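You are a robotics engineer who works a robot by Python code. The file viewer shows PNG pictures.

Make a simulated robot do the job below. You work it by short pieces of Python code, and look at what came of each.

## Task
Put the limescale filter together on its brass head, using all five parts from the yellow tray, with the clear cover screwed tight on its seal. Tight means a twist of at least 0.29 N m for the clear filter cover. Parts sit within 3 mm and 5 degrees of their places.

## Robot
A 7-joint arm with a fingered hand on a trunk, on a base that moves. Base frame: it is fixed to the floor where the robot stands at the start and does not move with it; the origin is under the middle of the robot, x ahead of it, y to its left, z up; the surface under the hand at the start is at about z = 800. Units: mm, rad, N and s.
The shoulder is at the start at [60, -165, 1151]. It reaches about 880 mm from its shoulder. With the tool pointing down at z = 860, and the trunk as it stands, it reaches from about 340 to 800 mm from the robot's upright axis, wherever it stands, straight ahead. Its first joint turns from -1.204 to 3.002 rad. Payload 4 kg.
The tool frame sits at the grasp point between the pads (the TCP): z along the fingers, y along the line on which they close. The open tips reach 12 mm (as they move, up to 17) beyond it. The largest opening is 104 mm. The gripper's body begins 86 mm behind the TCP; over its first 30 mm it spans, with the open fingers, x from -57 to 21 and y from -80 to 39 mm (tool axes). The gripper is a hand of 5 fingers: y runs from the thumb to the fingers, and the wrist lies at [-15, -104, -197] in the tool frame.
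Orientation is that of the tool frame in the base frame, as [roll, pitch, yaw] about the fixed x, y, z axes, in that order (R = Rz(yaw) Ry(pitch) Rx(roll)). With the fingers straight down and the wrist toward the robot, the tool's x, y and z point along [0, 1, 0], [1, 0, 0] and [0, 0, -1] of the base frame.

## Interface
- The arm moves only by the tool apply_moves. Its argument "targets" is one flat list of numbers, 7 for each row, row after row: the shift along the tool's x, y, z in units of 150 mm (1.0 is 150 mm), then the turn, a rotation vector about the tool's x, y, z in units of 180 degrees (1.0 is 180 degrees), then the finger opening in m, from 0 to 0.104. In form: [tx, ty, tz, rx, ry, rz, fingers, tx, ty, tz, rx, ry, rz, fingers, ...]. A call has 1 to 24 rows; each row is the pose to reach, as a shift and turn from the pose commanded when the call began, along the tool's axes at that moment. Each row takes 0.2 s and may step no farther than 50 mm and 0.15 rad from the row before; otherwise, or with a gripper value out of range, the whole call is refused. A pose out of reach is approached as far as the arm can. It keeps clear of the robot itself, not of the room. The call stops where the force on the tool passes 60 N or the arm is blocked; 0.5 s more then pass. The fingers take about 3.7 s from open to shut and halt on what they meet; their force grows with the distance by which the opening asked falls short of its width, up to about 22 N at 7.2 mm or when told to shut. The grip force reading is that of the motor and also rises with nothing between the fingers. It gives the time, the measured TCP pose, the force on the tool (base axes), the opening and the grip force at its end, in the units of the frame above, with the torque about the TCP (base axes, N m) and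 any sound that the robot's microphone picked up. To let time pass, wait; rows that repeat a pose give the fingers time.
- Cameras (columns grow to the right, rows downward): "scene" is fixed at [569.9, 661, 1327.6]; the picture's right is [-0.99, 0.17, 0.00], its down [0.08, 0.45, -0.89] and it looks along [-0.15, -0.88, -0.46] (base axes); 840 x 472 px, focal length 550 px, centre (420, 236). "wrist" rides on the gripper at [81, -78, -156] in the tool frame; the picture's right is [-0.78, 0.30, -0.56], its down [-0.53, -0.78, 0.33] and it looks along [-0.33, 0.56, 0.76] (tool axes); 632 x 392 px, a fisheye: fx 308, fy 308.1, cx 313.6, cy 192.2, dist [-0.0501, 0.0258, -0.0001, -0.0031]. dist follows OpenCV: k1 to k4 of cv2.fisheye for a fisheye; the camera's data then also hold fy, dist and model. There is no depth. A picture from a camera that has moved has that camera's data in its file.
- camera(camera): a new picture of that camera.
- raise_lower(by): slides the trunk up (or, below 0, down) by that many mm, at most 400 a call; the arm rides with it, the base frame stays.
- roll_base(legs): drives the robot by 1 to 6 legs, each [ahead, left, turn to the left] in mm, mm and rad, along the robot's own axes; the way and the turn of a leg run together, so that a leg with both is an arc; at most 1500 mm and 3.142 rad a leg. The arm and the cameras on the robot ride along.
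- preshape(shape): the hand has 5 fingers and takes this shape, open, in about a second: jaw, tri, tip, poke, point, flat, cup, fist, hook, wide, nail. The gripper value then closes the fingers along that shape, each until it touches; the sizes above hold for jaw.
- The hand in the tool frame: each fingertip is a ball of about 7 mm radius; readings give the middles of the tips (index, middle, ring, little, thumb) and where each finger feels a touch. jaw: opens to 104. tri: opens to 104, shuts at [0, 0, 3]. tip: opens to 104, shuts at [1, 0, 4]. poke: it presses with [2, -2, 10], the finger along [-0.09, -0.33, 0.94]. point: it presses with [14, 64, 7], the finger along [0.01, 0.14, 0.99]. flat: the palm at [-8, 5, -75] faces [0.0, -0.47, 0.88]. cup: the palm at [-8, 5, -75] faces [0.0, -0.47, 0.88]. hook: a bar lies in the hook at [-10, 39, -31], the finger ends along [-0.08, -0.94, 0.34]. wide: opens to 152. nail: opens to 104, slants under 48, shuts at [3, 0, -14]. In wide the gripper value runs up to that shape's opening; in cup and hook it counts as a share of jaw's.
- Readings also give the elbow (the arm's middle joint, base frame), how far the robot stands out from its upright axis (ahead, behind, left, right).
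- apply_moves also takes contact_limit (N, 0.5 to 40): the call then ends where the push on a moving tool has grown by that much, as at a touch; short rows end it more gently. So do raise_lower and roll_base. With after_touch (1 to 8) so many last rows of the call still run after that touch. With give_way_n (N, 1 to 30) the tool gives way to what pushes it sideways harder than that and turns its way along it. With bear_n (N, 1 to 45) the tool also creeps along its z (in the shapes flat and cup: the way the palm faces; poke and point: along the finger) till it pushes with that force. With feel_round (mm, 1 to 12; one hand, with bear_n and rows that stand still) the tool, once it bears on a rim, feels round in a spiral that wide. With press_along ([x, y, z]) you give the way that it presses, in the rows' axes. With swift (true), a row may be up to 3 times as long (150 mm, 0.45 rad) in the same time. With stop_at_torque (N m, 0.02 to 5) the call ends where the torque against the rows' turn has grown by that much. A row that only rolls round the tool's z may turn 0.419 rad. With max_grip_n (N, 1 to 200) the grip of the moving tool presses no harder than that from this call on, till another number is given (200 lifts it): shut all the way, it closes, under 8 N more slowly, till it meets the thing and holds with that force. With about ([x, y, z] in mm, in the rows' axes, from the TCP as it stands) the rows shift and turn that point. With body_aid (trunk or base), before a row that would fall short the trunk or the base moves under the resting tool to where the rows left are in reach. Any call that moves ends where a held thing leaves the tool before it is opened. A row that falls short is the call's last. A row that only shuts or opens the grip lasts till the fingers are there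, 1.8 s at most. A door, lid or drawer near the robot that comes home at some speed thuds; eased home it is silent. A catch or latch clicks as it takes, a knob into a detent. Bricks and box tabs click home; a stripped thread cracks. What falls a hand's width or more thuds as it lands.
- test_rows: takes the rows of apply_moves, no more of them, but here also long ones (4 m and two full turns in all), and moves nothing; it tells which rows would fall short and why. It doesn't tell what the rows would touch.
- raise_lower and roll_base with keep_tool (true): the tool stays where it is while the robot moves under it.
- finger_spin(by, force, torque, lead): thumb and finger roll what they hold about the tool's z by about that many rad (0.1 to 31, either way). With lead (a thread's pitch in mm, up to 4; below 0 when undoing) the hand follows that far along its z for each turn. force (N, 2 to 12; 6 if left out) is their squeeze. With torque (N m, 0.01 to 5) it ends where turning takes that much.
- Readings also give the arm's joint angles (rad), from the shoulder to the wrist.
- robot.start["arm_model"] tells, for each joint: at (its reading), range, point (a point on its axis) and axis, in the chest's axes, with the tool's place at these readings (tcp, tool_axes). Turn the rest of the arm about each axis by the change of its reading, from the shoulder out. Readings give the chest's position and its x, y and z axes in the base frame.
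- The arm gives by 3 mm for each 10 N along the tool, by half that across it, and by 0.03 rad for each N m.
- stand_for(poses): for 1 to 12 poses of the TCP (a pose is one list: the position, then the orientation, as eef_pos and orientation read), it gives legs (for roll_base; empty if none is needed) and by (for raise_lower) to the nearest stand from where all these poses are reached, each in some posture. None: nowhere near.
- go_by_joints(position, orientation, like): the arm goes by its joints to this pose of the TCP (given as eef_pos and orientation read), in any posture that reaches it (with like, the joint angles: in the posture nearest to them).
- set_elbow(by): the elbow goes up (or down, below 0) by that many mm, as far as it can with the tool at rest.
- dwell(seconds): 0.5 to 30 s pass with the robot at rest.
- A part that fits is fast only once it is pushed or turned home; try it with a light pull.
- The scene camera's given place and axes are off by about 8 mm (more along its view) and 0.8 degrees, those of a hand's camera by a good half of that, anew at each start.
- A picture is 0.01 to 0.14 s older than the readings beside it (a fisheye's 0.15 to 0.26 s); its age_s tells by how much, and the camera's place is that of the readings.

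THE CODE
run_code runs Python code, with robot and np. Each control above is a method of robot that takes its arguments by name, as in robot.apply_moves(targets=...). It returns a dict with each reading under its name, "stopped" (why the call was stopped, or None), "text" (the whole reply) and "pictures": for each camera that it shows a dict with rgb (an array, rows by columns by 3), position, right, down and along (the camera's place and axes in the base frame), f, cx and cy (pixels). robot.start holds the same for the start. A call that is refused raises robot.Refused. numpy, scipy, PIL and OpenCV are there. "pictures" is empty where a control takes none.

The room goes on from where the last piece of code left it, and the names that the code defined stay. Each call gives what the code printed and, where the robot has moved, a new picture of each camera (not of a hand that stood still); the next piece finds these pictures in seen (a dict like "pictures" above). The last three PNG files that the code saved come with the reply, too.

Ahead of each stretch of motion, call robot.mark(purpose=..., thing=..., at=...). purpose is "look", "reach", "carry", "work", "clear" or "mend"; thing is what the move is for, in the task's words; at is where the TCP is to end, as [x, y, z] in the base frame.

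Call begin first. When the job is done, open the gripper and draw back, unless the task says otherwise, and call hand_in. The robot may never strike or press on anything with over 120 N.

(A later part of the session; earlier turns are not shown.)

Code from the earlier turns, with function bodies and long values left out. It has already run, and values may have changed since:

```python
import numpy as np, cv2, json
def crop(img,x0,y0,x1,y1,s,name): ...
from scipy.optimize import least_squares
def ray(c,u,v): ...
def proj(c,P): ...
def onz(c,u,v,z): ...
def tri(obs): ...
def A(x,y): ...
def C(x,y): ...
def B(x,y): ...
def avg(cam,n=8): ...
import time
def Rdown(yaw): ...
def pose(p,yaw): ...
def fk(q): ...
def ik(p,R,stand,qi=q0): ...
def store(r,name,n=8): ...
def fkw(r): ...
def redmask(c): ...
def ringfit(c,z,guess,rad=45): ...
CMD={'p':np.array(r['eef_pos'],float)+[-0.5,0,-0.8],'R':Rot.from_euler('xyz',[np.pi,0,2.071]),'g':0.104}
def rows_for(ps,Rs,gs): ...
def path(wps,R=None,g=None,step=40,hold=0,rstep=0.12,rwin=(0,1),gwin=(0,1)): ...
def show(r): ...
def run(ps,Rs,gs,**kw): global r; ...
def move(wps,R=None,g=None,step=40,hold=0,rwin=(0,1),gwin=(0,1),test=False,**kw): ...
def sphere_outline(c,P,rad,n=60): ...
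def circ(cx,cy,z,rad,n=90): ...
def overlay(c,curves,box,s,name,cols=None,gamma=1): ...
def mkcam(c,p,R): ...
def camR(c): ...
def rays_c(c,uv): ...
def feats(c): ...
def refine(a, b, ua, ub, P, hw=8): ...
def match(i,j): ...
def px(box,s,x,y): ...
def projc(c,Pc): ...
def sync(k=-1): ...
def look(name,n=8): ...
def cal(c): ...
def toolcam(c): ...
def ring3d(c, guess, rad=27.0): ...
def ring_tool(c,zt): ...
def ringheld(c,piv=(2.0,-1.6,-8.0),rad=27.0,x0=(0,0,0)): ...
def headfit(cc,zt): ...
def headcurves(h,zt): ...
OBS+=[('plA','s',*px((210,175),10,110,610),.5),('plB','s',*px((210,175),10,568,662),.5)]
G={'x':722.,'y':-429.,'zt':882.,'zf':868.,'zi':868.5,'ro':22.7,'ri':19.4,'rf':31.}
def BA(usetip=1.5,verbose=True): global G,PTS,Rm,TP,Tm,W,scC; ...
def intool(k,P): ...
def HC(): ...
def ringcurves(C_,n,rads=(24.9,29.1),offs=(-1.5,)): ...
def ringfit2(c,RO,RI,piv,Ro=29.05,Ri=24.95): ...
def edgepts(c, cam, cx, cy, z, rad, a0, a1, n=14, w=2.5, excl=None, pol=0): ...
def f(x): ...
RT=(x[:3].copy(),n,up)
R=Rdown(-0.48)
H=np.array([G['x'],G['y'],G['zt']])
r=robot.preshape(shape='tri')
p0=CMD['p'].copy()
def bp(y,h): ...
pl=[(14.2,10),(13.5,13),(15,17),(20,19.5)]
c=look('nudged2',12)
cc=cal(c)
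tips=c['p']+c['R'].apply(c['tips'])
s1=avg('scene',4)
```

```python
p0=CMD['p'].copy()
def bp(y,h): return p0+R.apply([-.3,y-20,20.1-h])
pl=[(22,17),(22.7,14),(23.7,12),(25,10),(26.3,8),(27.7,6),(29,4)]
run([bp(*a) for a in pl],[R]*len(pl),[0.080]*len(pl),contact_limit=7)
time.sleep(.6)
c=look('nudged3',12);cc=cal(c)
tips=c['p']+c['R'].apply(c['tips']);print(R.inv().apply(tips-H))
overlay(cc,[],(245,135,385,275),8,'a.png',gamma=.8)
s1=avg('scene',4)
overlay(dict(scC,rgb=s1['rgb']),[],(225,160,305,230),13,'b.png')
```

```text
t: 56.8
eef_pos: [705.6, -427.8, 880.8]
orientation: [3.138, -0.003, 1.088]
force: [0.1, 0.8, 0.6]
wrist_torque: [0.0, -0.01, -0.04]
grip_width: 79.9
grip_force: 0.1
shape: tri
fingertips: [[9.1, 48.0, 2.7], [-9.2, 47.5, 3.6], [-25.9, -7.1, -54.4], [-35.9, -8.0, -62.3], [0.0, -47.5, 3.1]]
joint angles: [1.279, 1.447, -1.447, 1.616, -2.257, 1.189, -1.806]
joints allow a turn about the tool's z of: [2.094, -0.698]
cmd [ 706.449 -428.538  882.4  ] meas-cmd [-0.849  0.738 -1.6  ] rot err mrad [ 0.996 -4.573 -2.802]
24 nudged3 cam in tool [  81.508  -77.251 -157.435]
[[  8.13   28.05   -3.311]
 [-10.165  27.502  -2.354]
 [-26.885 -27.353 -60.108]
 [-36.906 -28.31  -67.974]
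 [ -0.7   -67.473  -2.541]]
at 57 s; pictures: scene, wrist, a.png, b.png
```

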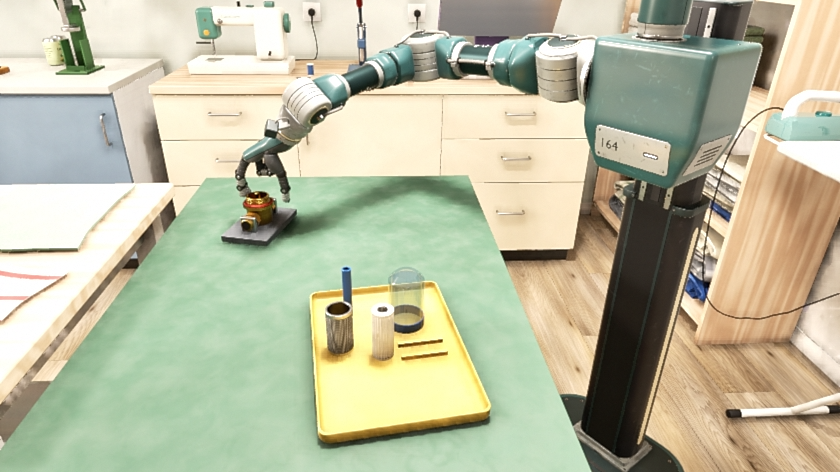

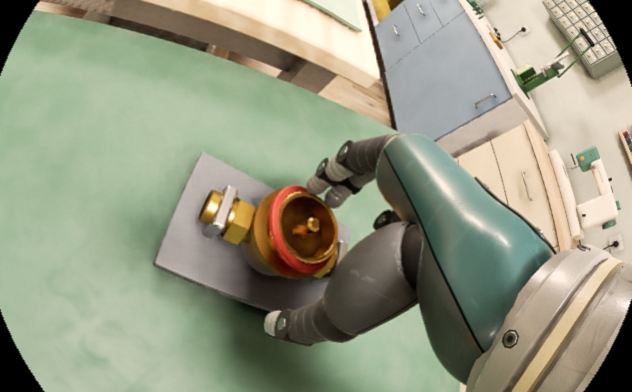

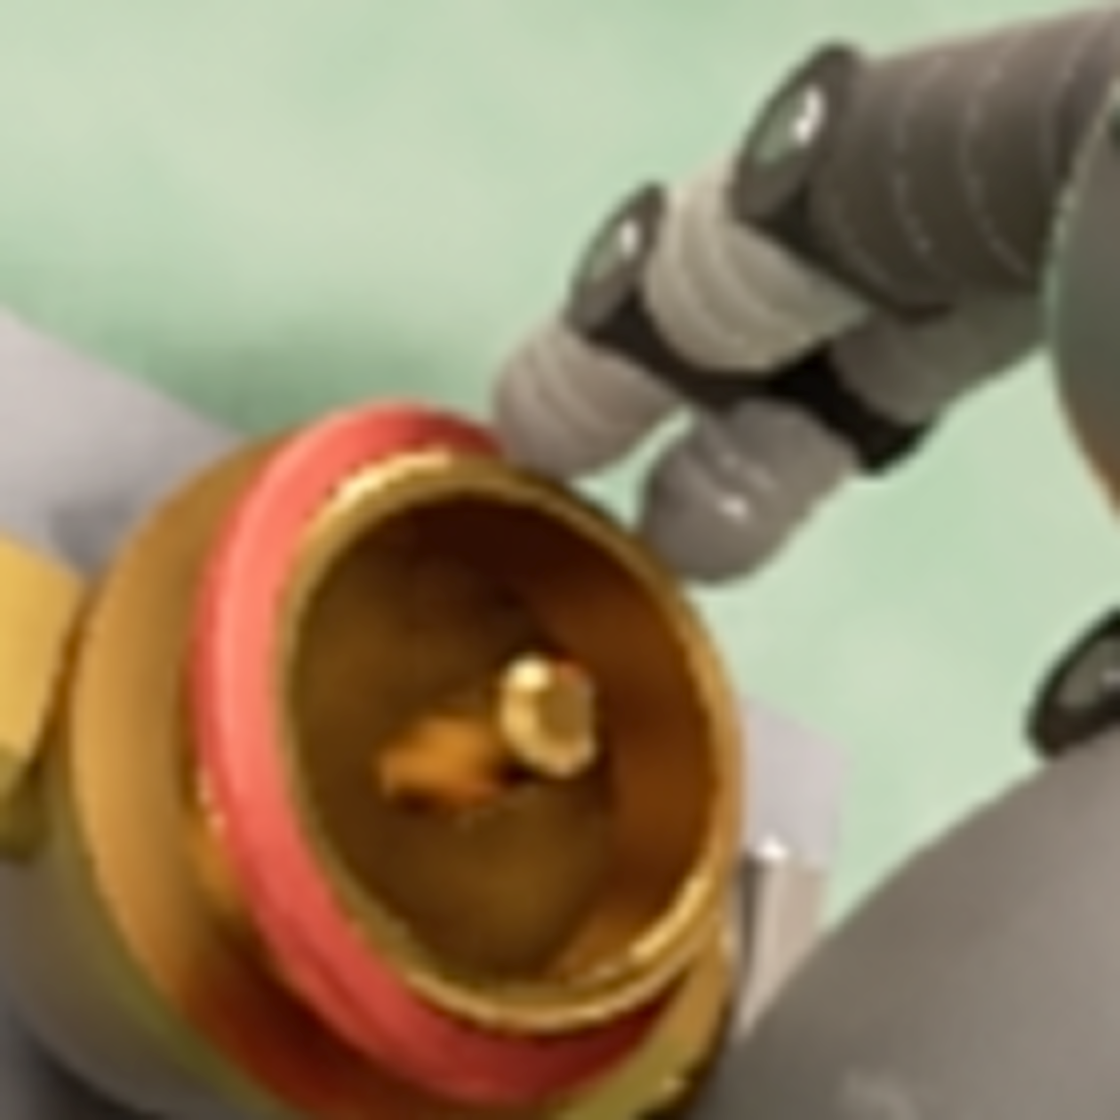

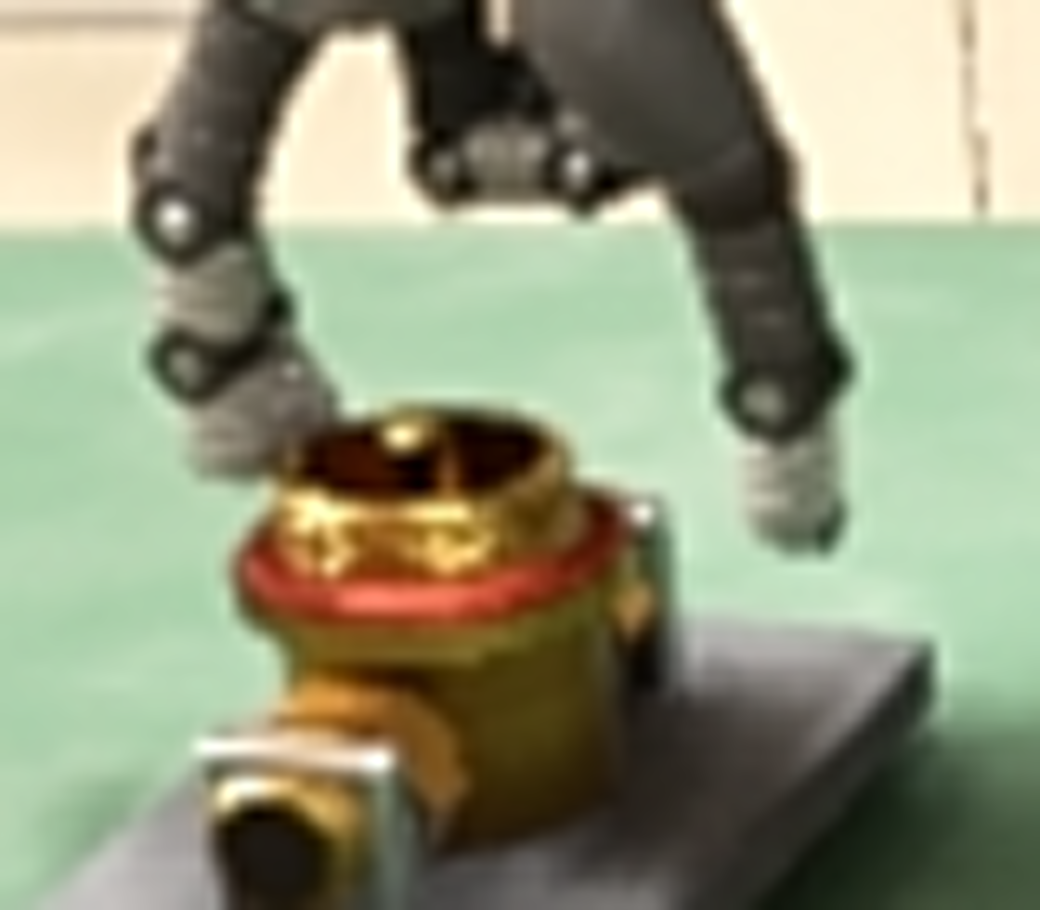

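```python
robot.mark(purpose='reach',thing='blue tube',at=[557,-80,873])
move([CMD['p']+[0,0,18],[688,-408,925]],Rdown(-0.6),0.070,step=25,hold=1,gwin=(.6,1),rwin=(.3,1))
c=look('seal check',12);cc=cal(c)
overlay(cc,HC()+[circ(G['x'],G['y'],G['zf']+3,29.2)],(230,140,350,260),9,'a.png',gamma=.8)
overlay(cc,[],(150,135,280,265),8,'b.png',gamma=.8)
```

```text
t: 58.2
eef_pos: [688.0, -408.6, 925.8]
orientation: [-3.141, -0.005, 0.975]
force: [-1.0, -0.1, -0.3]
wrist_torque: [0.03, -0.01, -0.01]
grip_width: 67.3
grip_force: 0.0
shape: tri
fingertips: [[9.2, 40.0, 4.8], [-7.5, 39.7, 4.5], [-24.7, -6.9, -56.8], [-35.8, -8.1, -62.8], [-0.2, -40.1, 3.2]]
joint angles: [1.337, 1.442, -1.384, 1.717, -2.253, 1.415, -1.703]
joints allow a turn about the tool's z of: [2.269, -0.873]
cmd [ 688. -408.  925.] meas-cmd [ 0.  -0.6  0.8] rot err mrad [ 4.466 -2.325  4.205]
25 seal check cam in tool [  80.017  -79.064 -155.855]
at 58 s; pictures: scene, wrist, a.png, b.png
```

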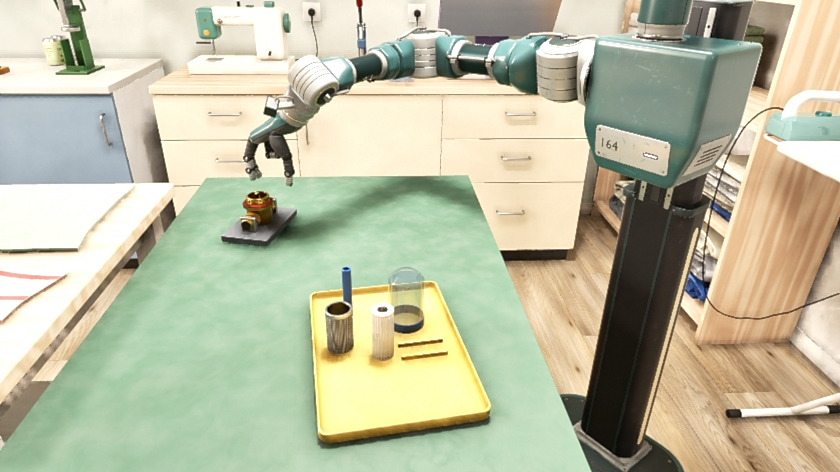

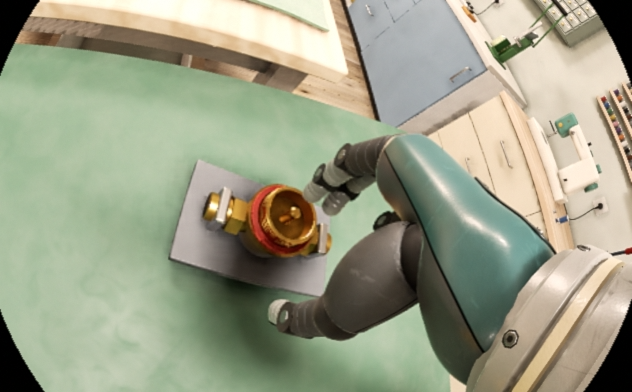

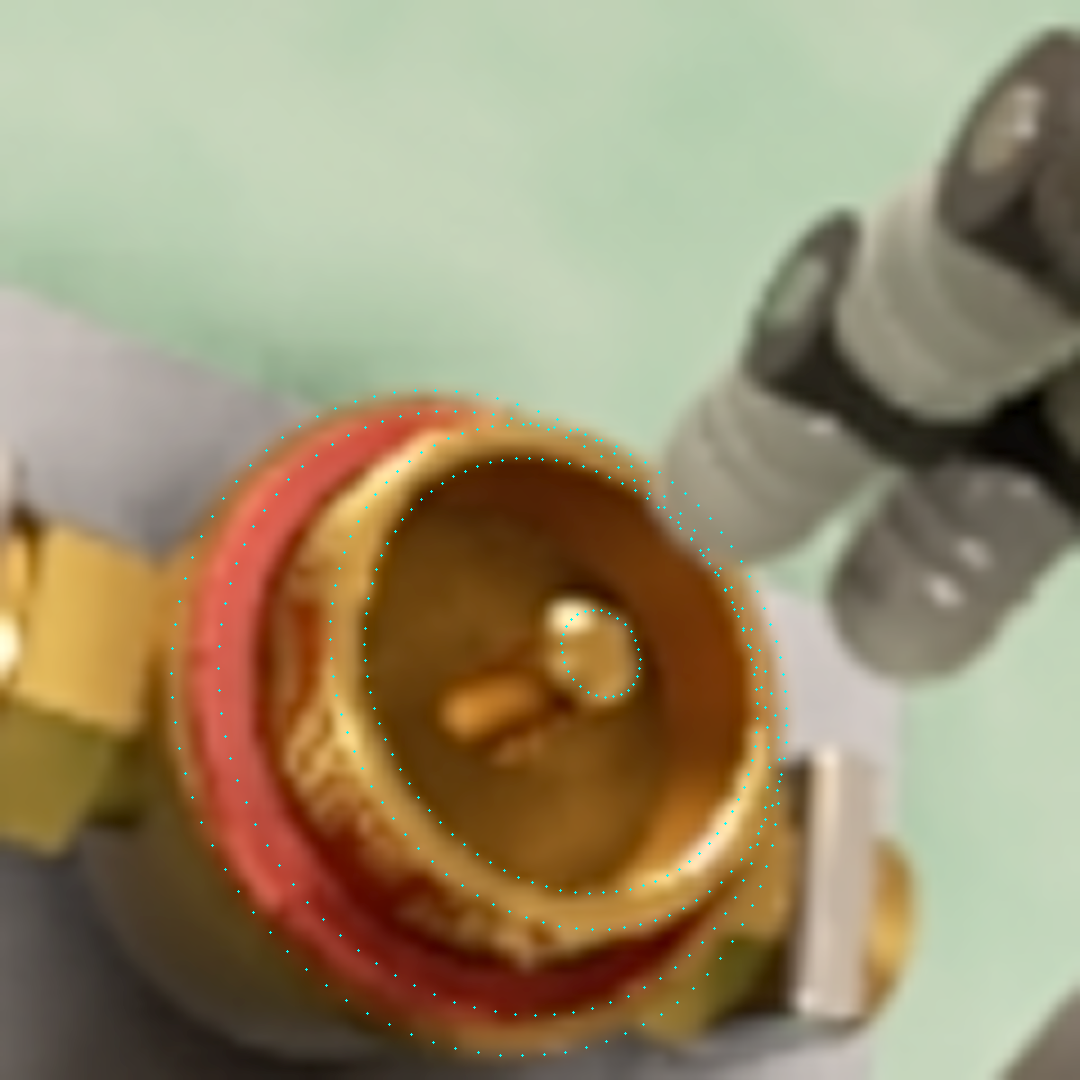

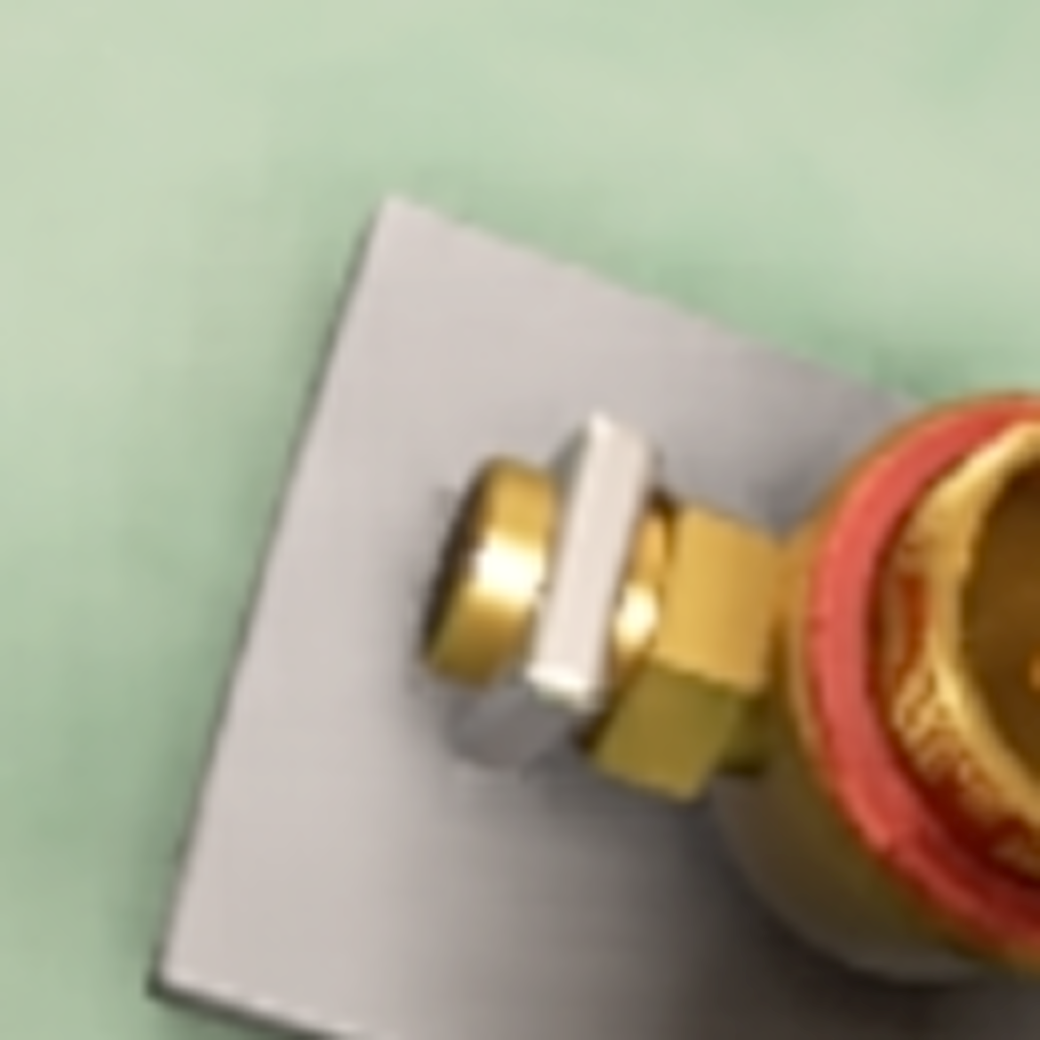

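```python
for n,b in [('plA',(388,192)),('plB',(162,975)),('h1',(682,505)),('h2',(655,656)),('h3',(757,690)),('h4',(590,768)),('h5',(692,802))]:
    OBS.append((n,25,*px((150,135),8,*b),.5))
T=PTS['tube']
move([[600,-180,945],[T[0],T[1],915]],Rdown(0.0),0.036,step=42,hold=1,gwin=(0,.5))
c=look('tube hover',12);cc=cal(c)
overlay(cc,[circ(T[0],T[1],T[2],6.3,40),circ(T[0],T[1],803.5,6.3,40)],(220,195,350,325),8,'a.png',gamma=.8)
overlay(cc,[circ(*PTS['cart'],16),circ(*PTS['mesh'],19.3),circ(*PTS['cart'][:2],803.5,16),circ(*PTS['mesh'][:2],803.5,19.3)],(100,170,260,330),7,'b.png',gamma=1)
```

```text
t: 61.0
eef_pos: [557.1, -78.0, 914.8]
orientation: [3.14, -0.004, 1.57]
force: [-0.1, 0.2, -0.5]
wrist_torque: [-0.08, -0.01, 0.01]
grip_width: 36.1
grip_force: 0.1
shape: tri
fingertips: [[8.7, 25.4, 3.7], [-9.1, 25.4, 4.5], [-24.0, -7.2, -55.9], [-36.0, -7.8, -62.0], [-0.3, -25.6, 3.0]]
joint angles: [1.36, 0.869, -1.431, 2.018, -2.354, 1.641, -1.539]
joints allow a turn about the tool's z of: [4.887, -1.047]
cmd [556.97 -79.59 915.  ] meas-cmd [ 0.13  1.59 -0.2 ] rot err mrad [ 3.999 -1.594 -0.8  ]
26 tube hover cam in tool [  82.655  -77.72  -154.195]
at 61 s; pictures: scene, wrist, a.png, b.png
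```

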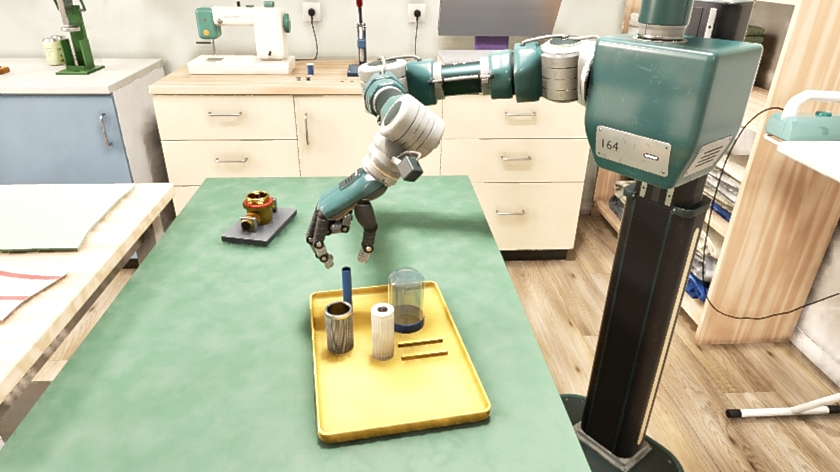

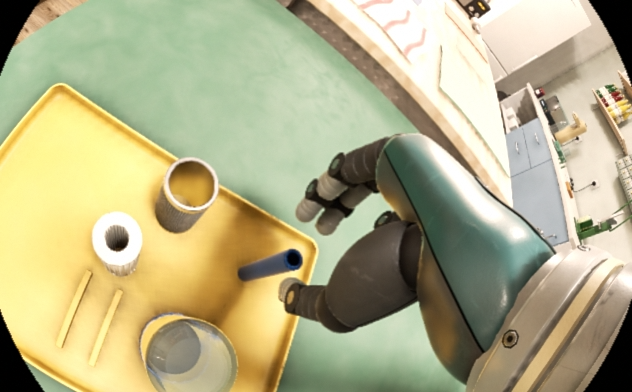

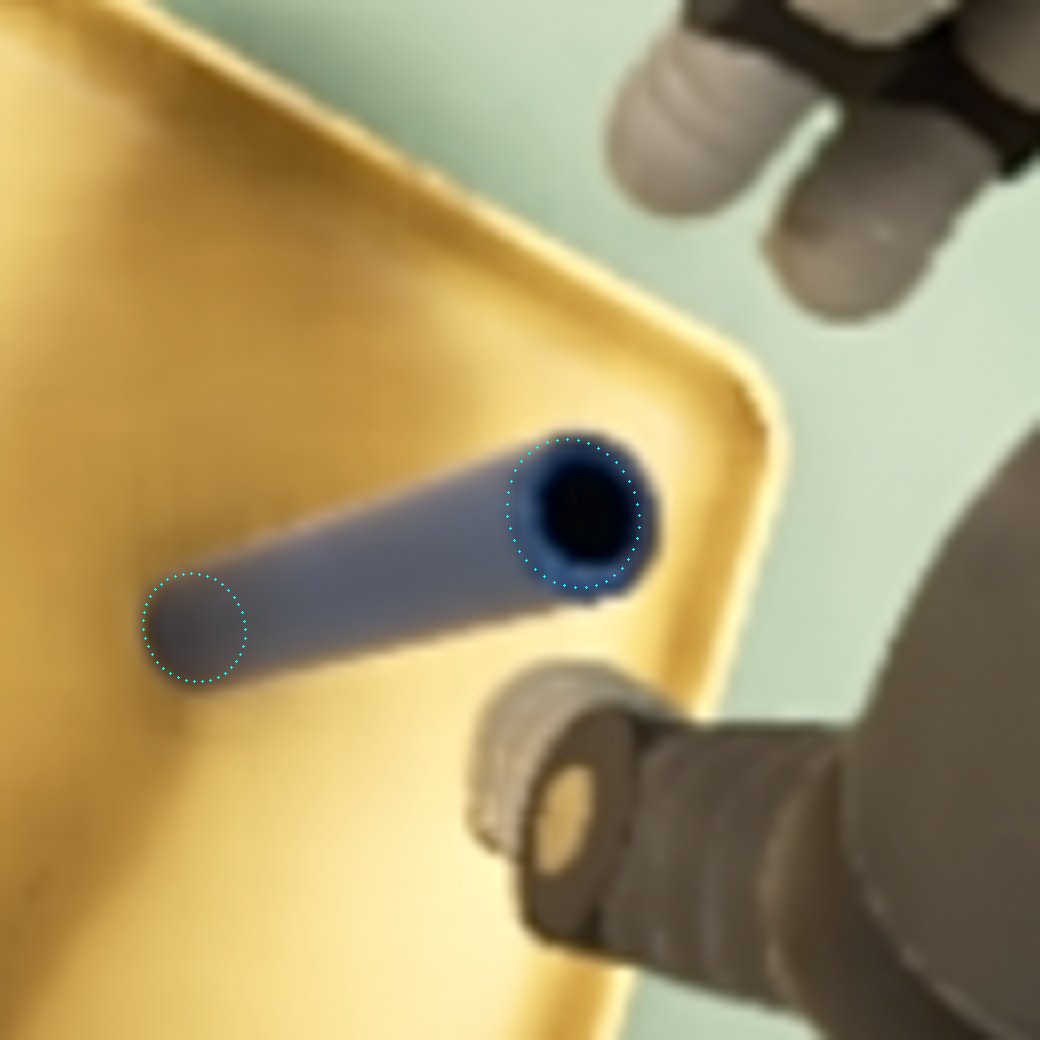

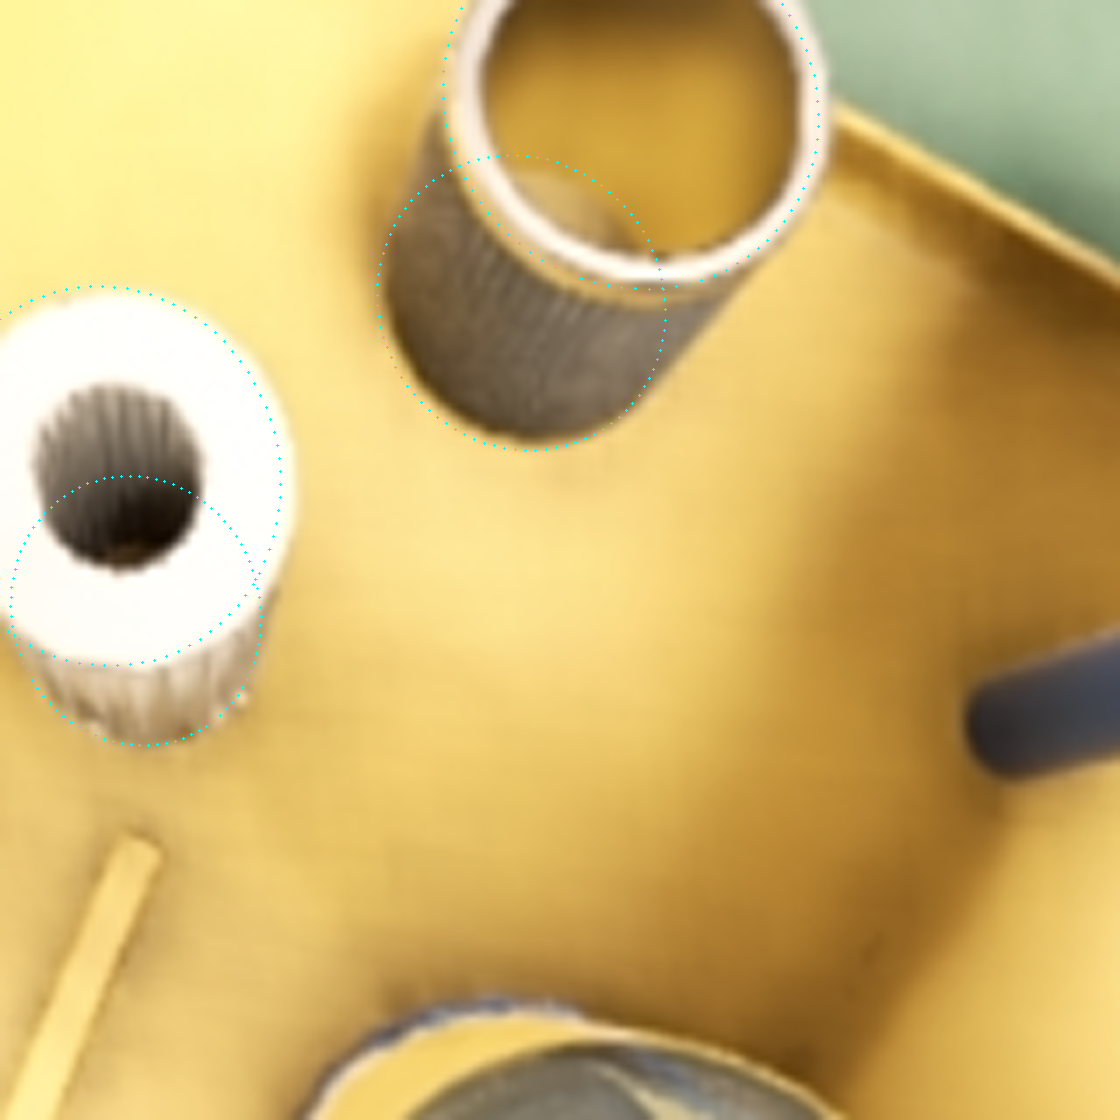

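```python
def circfit(cam,uv,z):
    P=np.array([onz(cam,*p,z)[:2] for p in uv]);s=least_squares(lambda x:np.linalg.norm(P-x[:2],axis=1)-x[2],[*P.mean(0),10],loss='soft_l1',f_scale=.5);return s.x,round(float(s.fun.std()),2)
def autocirc(c,cam,x,y,z,rad,a0=0,a1=2*np.pi,pol=0,w=2.5,n=36):
    for it in range(3):
        uv=edgepts(c,cam,x,y,z,rad,a0,a1,n,w,pol=pol);(x,y,rad),e=circfit(cam,uv,z)
    return np.array([x,y,rad]),e,len(uv)
for nme,rad,pol in [('tube',4.6,1),('cart',7.8,1),('mesh',16.6,1)]:
    P=PTS[nme];x,e,n=autocirc(c,cc,*P,rad,pol=pol);print(nme,x,e,n);OBS.append((nme,26,*proj(cc,[x[0],x[1],P[2]])[0],.3))
for i,j in [(0,26),(2,26),(17,26),(25,26),(16,25),(17,25),(20,25),(1,26)]: print(i,j,len(match(i,j)),end='; ')
BA()
for nme,rad,pol in [('tube',4.6,1),('tube',7,0),('cart',7.8,1),('cart',16,-1),('mesh',16.6,1),('mesh',19,-1)]: print(nme,autocirc(c,W[26],*PTS[nme],rad,pol=pol))
print('tube in tool',intool(26,PTS['tube']),intool(26,[*PTS['tube'][:2],803.5]),'hand',TP[26][0],1000*(TP[26][1]*CMD['R'].inv()).as_rotvec())
T=PTS['tube']
overlay(W[26],[circ(T[0],T[1],T[2],7,40),circ(T[0],T[1],803.5,7,40)],(220,195,350,325),8,'a.png',gamma=.8)
```

```text
tube [558.694 -80.923   5.561] 0.2 19
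cart [512.664  24.344   7.64 ] 0.17 36
mesh [573.557   1.339  16.745] 0.19 36
0 26 93; 2 26 83; 17 26 33; 25 26 18; 16 25 48; 17 25 132; 20 25 0; 1 26 13; mount [-4.349  5.454  2.582 -3.973 -0.516  2.502] sd [0.477 0.504 0.803 1.349 1.318 1.443] nominal [-0.244  0.119  0.406 -0.687 -0.726  0.319] 
scene [ 4.124  5.36   5.746  0.159  9.801 -9.497]
views [[11.   0.3  0.6  0.4 -2.1  1.   0.5]
 [16.  -0.8 -0.4  0.9  1.1  1.   2.9]
 [17.   0.1 -0.2 -0.2  0.8  0.7  0.2]
 [18.   0.4  0.7  0.   0.5 -0.7  1. ]
 [19.  -0.4  0.1 -1.1  0.8  0.5  0.2]
 [20.   1.2 -0.6 -0.8  0.   0.1 -2.2]
 [25.  -0.9 -0.3  0.4 -3.3 -0.5  0.7]
 [26.  -0.2  1.2 -0.7 -0.9 -2.2 -0.7]]
rms 0.84 0.56 0.6 1.07 tips [ 0.5  0.4 -0.8  0.4  0.7 -0.2 -0.1  0.1 -1.   0.6  0.5  0.9  0.6  0.1 -0.1  0.1  0.4 -1. ]
cart [512.07  25.13 883.51] [0.53 0.51 1.2 ]
mesh [572.9    1.97 874.92] [0.63 0.52 1.19]
plA [ 798.11 -378.82  814.9 ] [1.16 0.9  2.22]
plB [ 705.75 -343.99  813.89] [0.53 0.66 2.09]
ring [532.45 130.68 806.48] [0.57 0.56 1.09]
tube [557.5  -79.94 892.47] [0.66 0.73 1.4 ]
{'x': (723.62, 0.55), 'y': (-435.86, 1.06), 'zt': (875.53, 1.51), 'zf': (861.09, 1.61), 'zi': (861.68, 1.62), 'ro': (23.56, 0.24), 'ri': (20.27, 0.17), 'rf': (32.46, 0.26)}
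tube (array([557.892, -80.421,   5.945]), 0.45, 32)
tube (array([557.477, -80.817,   6.203]), 0.62, 33)
cart (array([512.014,  25.049,   7.641]), 0.17, 36)
cart (array([511.968,  24.909,  15.956]), 0.13, 36)
mesh (array([572.937,   1.977,  16.759]), 0.19, 36)
mesh (array([573.322,   2.02 ,  19.231]), 0.31, 34)
tube in tool [-3.145  0.553 21.643] [ -3.307   0.333 110.61 ] hand [556.896 -76.831 914.114] [ 1.821 -2.472 -0.152]
at 61 s; pictures: a.png
```

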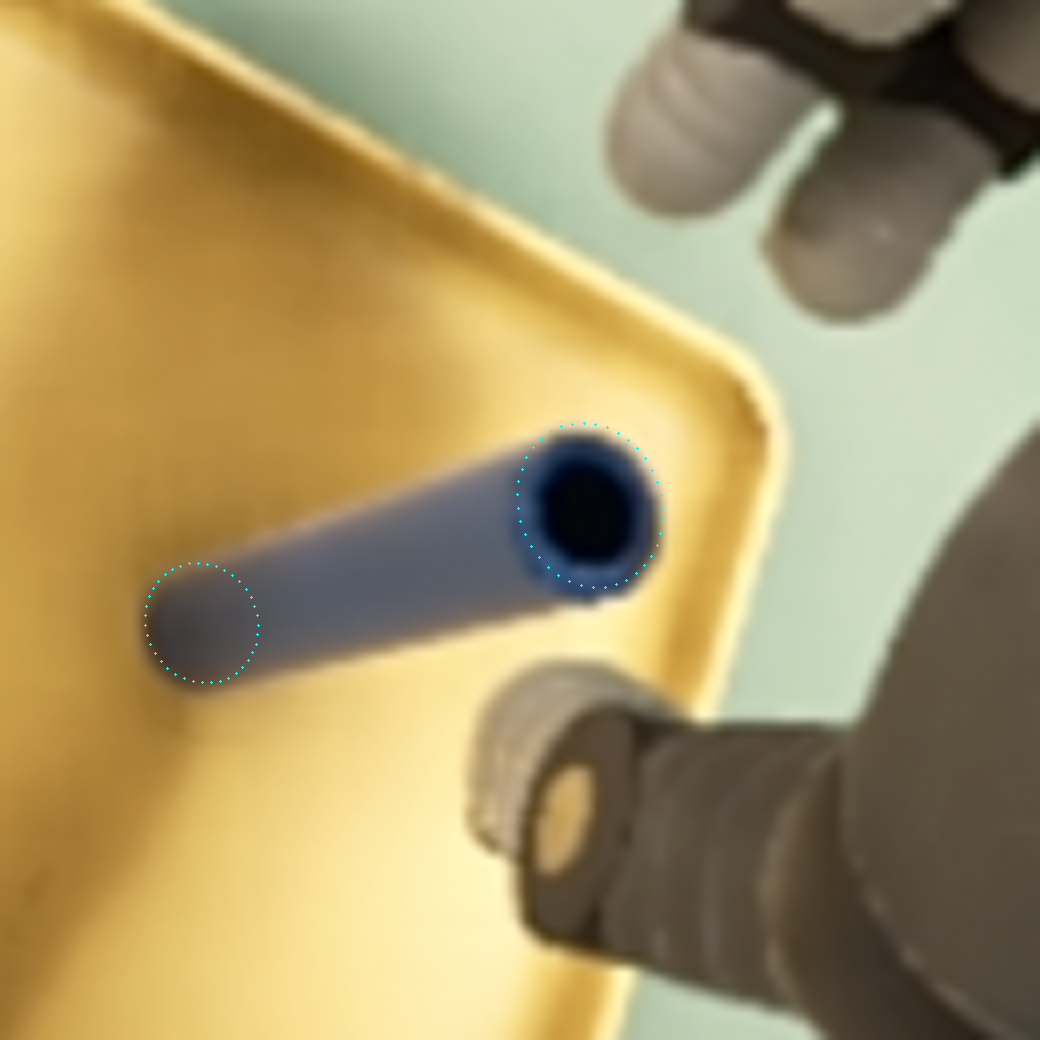

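```python
OBS=[o for o in OBS if not(o[0]=='tube' and o[1]==26)]+[('tube',26,*px((220,195),8,586,514),.3)]
p=CMD['p']+CMD['R'].apply([-2.2,-2.0,0])
move([p+[0,0,-12],p+[0,0,-41]],g=0.028,step=16,hold=1)
c=look('tube low',12);cc=cal(c);ct=toolcam(c)
overlay(ct,[circ(-0.2,2,r['eef_pos'][2]-892,7,40),circ(-0.2,2,r['eef_pos'][2]-803.5,7,40)]+[sphere_outline(ct,t,a) for t,a in zip(c['tips'][[0,1,4]],(6.8,6.8,8.3))],(230,185,360,315),8,'a.png',gamma=.8)
```

```text
t: 62.4
eef_pos: [555.4, -80.7, 872.5]
orientation: [3.14, -0.004, 1.57]
force: [0.2, -1.1, 0.1]
wrist_torque: [0.01, -0.01, 0.02]
grip_width: 26.4
grip_force: 0.1
shape: tri
fingertips: [[9.0, 21.2, 4.0], [-9.7, 22.5, 3.3], [-24.7, -7.2, -55.3], [-36.0, -7.8, -62.0], [-0.5, -22.6, 3.0]]
joint angles: [1.29, 0.873, -1.475, 2.004, -2.435, 1.578, -1.503]
joints allow a turn about the tool's z of: [4.887, -1.047]
cmd [554.97 -81.79 874.  ] meas-cmd [ 0.43  1.09 -1.5 ] rot err mrad [ 3.999 -1.594 -0.8  ]
27 tube low cam in tool [  80.759  -77.917 -155.302]
at 62 s; pictures: scene, wrist, a.png
```

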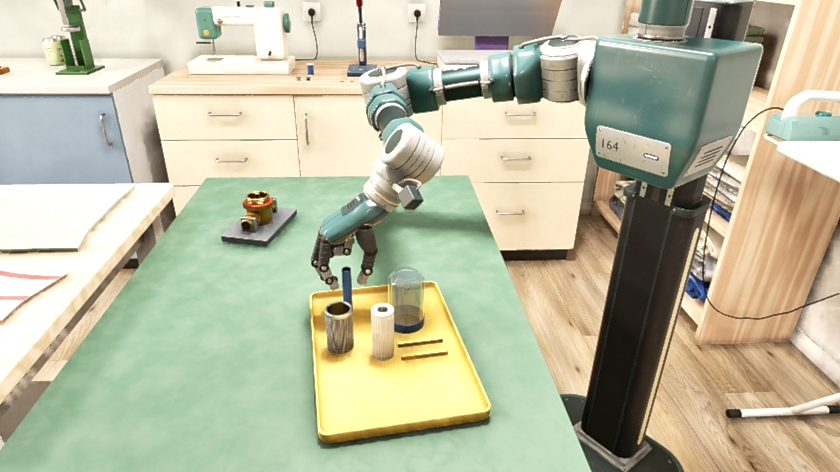

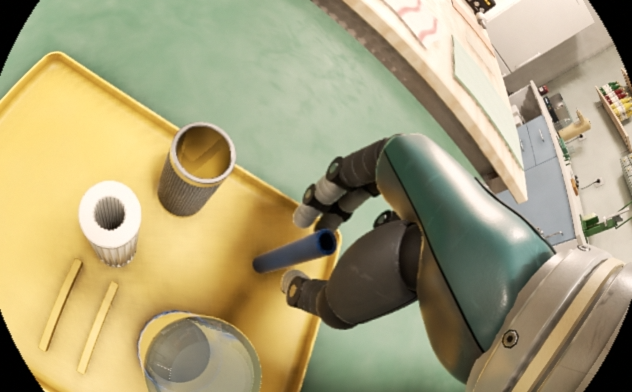

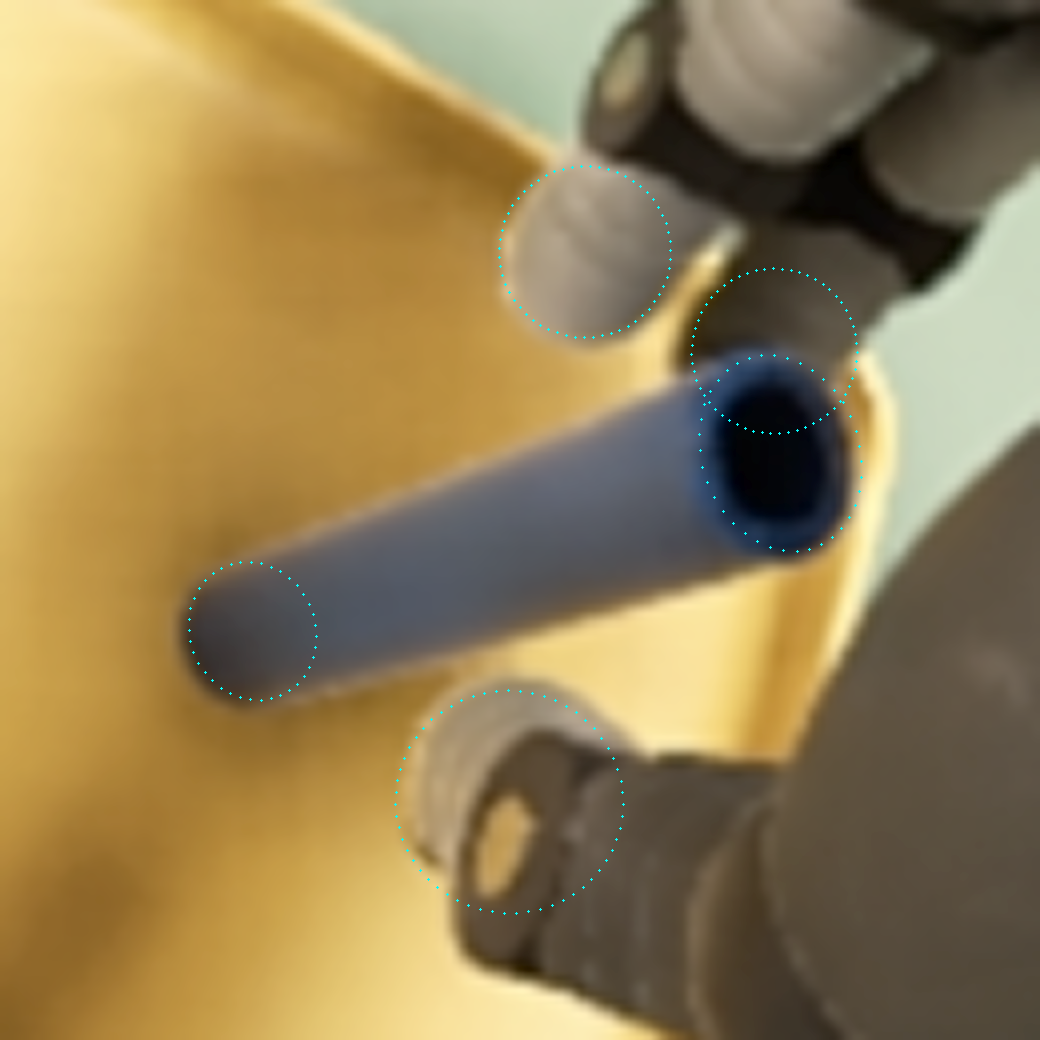

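```python
OBS.append(('tube',27,*px((230,185),8,771,453),.3));match(26,27);match(0,27)
p=CMD['p'].copy()
run([p]*2,[CMD['R']]*2,[0.0]*2,max_grip_n=7)
time.sleep(1)
c=look('tube grip',12);cc=cal(c);ct=toolcam(c)
overlay(ct,[circ(-0.2,2,r['eef_pos'][2]-892,7,40),circ(-0.2,2,r['eef_pos'][2]-803.5,7,40)]+[sphere_outline(ct,t,a) for t,a in zip(c['tips'][[0,1,4]],(6.8,6.8,8.3))],(230,185,360,315),8,'a.png',gamma=.8)
s1=avg('scene',4)
overlay(dict(scC,rgb=s1['rgb']),[],(300,240,390,320),11,'b.png')
```

```text
t: 64.1
eef_pos: [555.5, -80.7, 872.5]
orientation: [3.14, -0.004, 1.57]
force: [-0.5, 0.5, -0.2]
mean force: [0.01, -0.02, -0.22]
wrist_torque: [-0.02, 0.0, 0.0]
grip_width: 5.5
grip_force: 6.7
shape: tri
fingertips: [[9.3, 8.2, 3.7], [-8.0, 10.1, 4.4], [-24.7, -7.0, -60.6], [-36.9, -6.7, -66.8], [0.1, -11.8, 2.4]]
touch: [[5.2, 5.8, 4.0], [-5.3, 7.2, 4.3], -, -, [-0.6, -7.6, 3.2]]
joint angles: [1.29, 0.873, -1.475, 2.005, -2.435, 1.578, -1.503]
joints allow a turn about the tool's z of: [4.887, -1.047]
cmd [554.97 -81.79 874.  ] meas-cmd [ 0.53  1.09 -1.5 ] rot err mrad [ 3.999 -1.594 -0.8  ]
28 tube grip cam in tool [  80.66   -77.916 -155.403]
at 64 s; pictures: scene, wrist, a.png, b.png
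```

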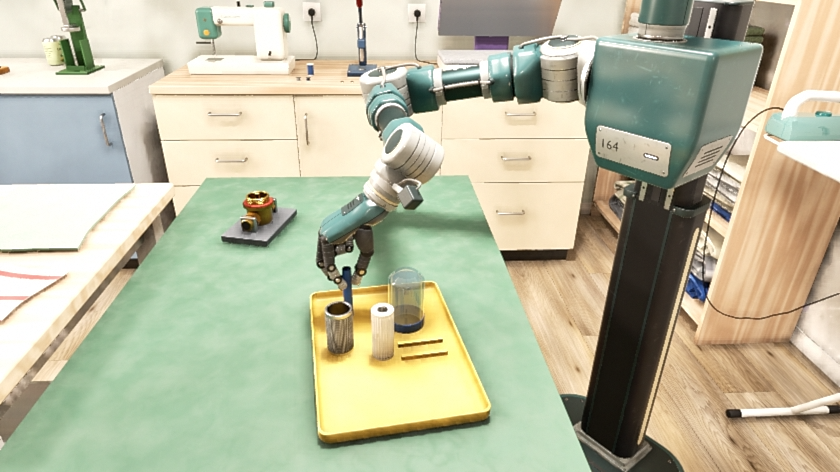

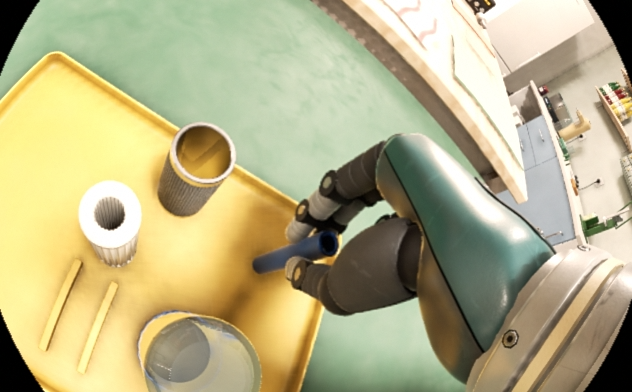

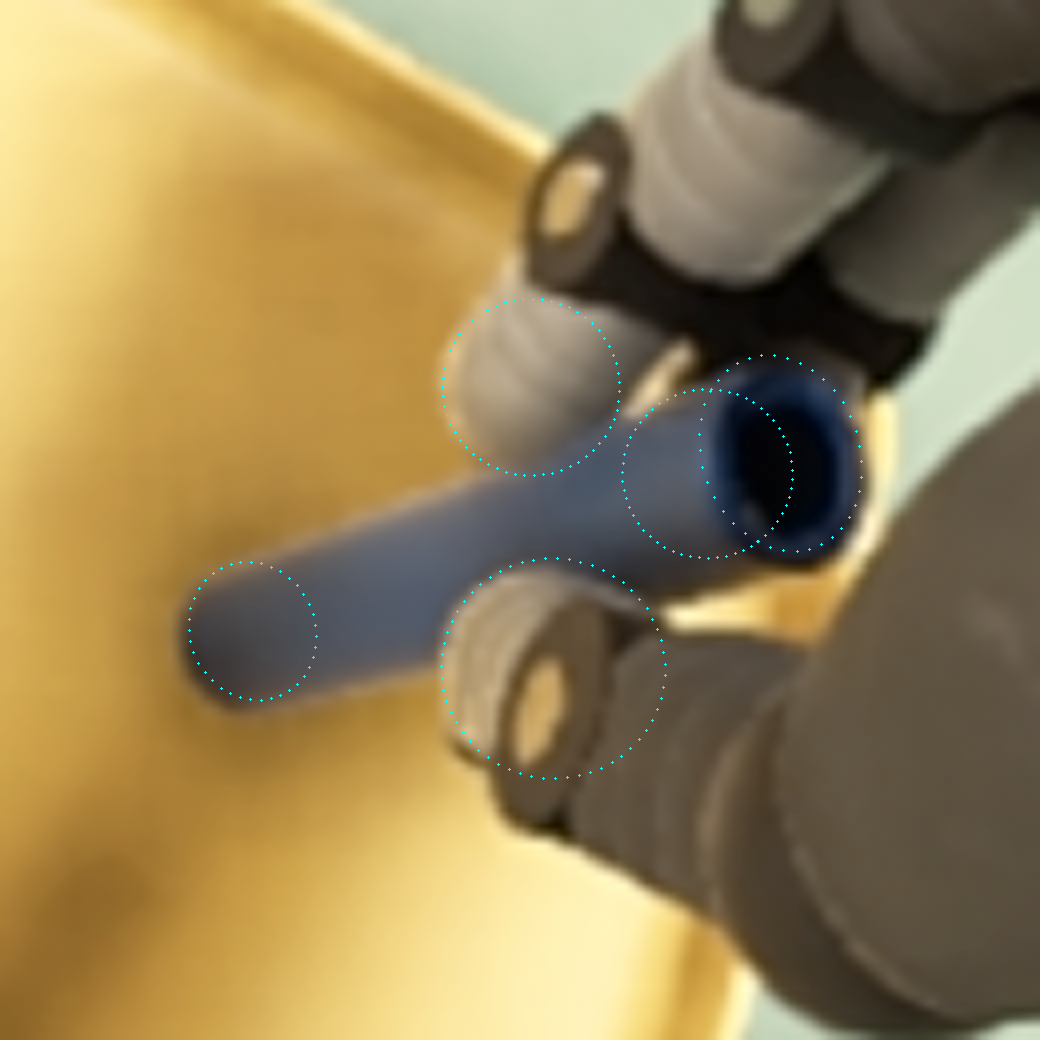

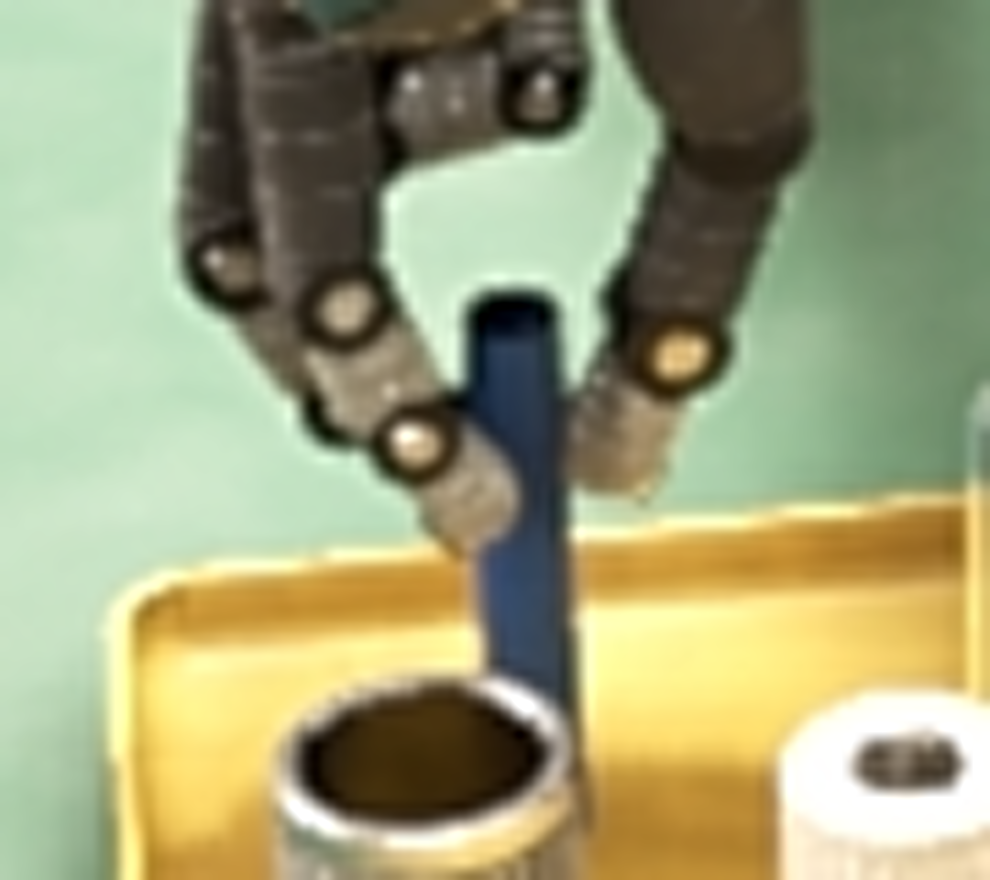

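```python
TUBE_B=r['eef_pos'][2]-803.5;print(TUBE_B)
R=Rdown(-0.35);H=np.array([G['x'],G['y'],G['zt']])
tgt=np.r_[H[:2],884+TUBE_B+16]-R.apply([0,1.5,0])
robot.mark(purpose='carry',thing='blue tube',at=[float(tgt[0]),float(tgt[1]),931])
p=CMD['p'].copy()
move([p+[0,0,40],p+[25,-60,92],tgt+[-15,35,6],tgt],R,0.0,step=36,hold=2,rwin=(.1,.95))
c=look('tube head1',12);cc=cal(c);ct=toolcam(c)
overlay(ct,[circ(-0.2,2,-19.5,7,40),circ(-0.2,2,TUBE_B,7,40)],(215,205,355,325),8,'a.png',gamma=.7)
s1=avg('scene',6)
overlay(dict(scC,rgb=s1['rgb']),[],(215,135,295,225),11,'b.png')
```

```text
69.0
t: 67.8
eef_pos: [723.6, -436.2, 969.3]
orientation: [3.137, -0.003, 1.225]
force: [0.5, -0.1, 0.1]
mean force: [0.23, -0.38, -0.05]
wrist_torque: [-0.02, 0.0, 0.0]
grip_width: 6.3
grip_force: 5.3
shape: tri
fingertips: [[7.5, 8.4, 5.1], [-8.9, 10.5, 4.2], [-25.3, -4.5, -65.1], [-36.7, -5.8, -69.5], [1.3, -13.0, 2.3]]
touch: [[4.7, 5.3, 3.1], [-5.0, 6.9, 3.6], -, -, [-1.3, -7.9, 3.1]]
joint angles: [1.391, 1.463, -1.312, 1.566, -2.135, 1.274, -2.133]
joints allow a turn about the tool's z of: [1.92, -0.524]
cmd [ 722.21 -435.35  969.  ] meas-cmd [ 1.39 -0.85  0.3 ] rot err mrad [ 1.255 -5.34   4.197]
29 tube head1 cam in tool [  82.023  -77.979 -157.314]
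at 68 s; pictures: scene, wrist, a.png, b.png
```

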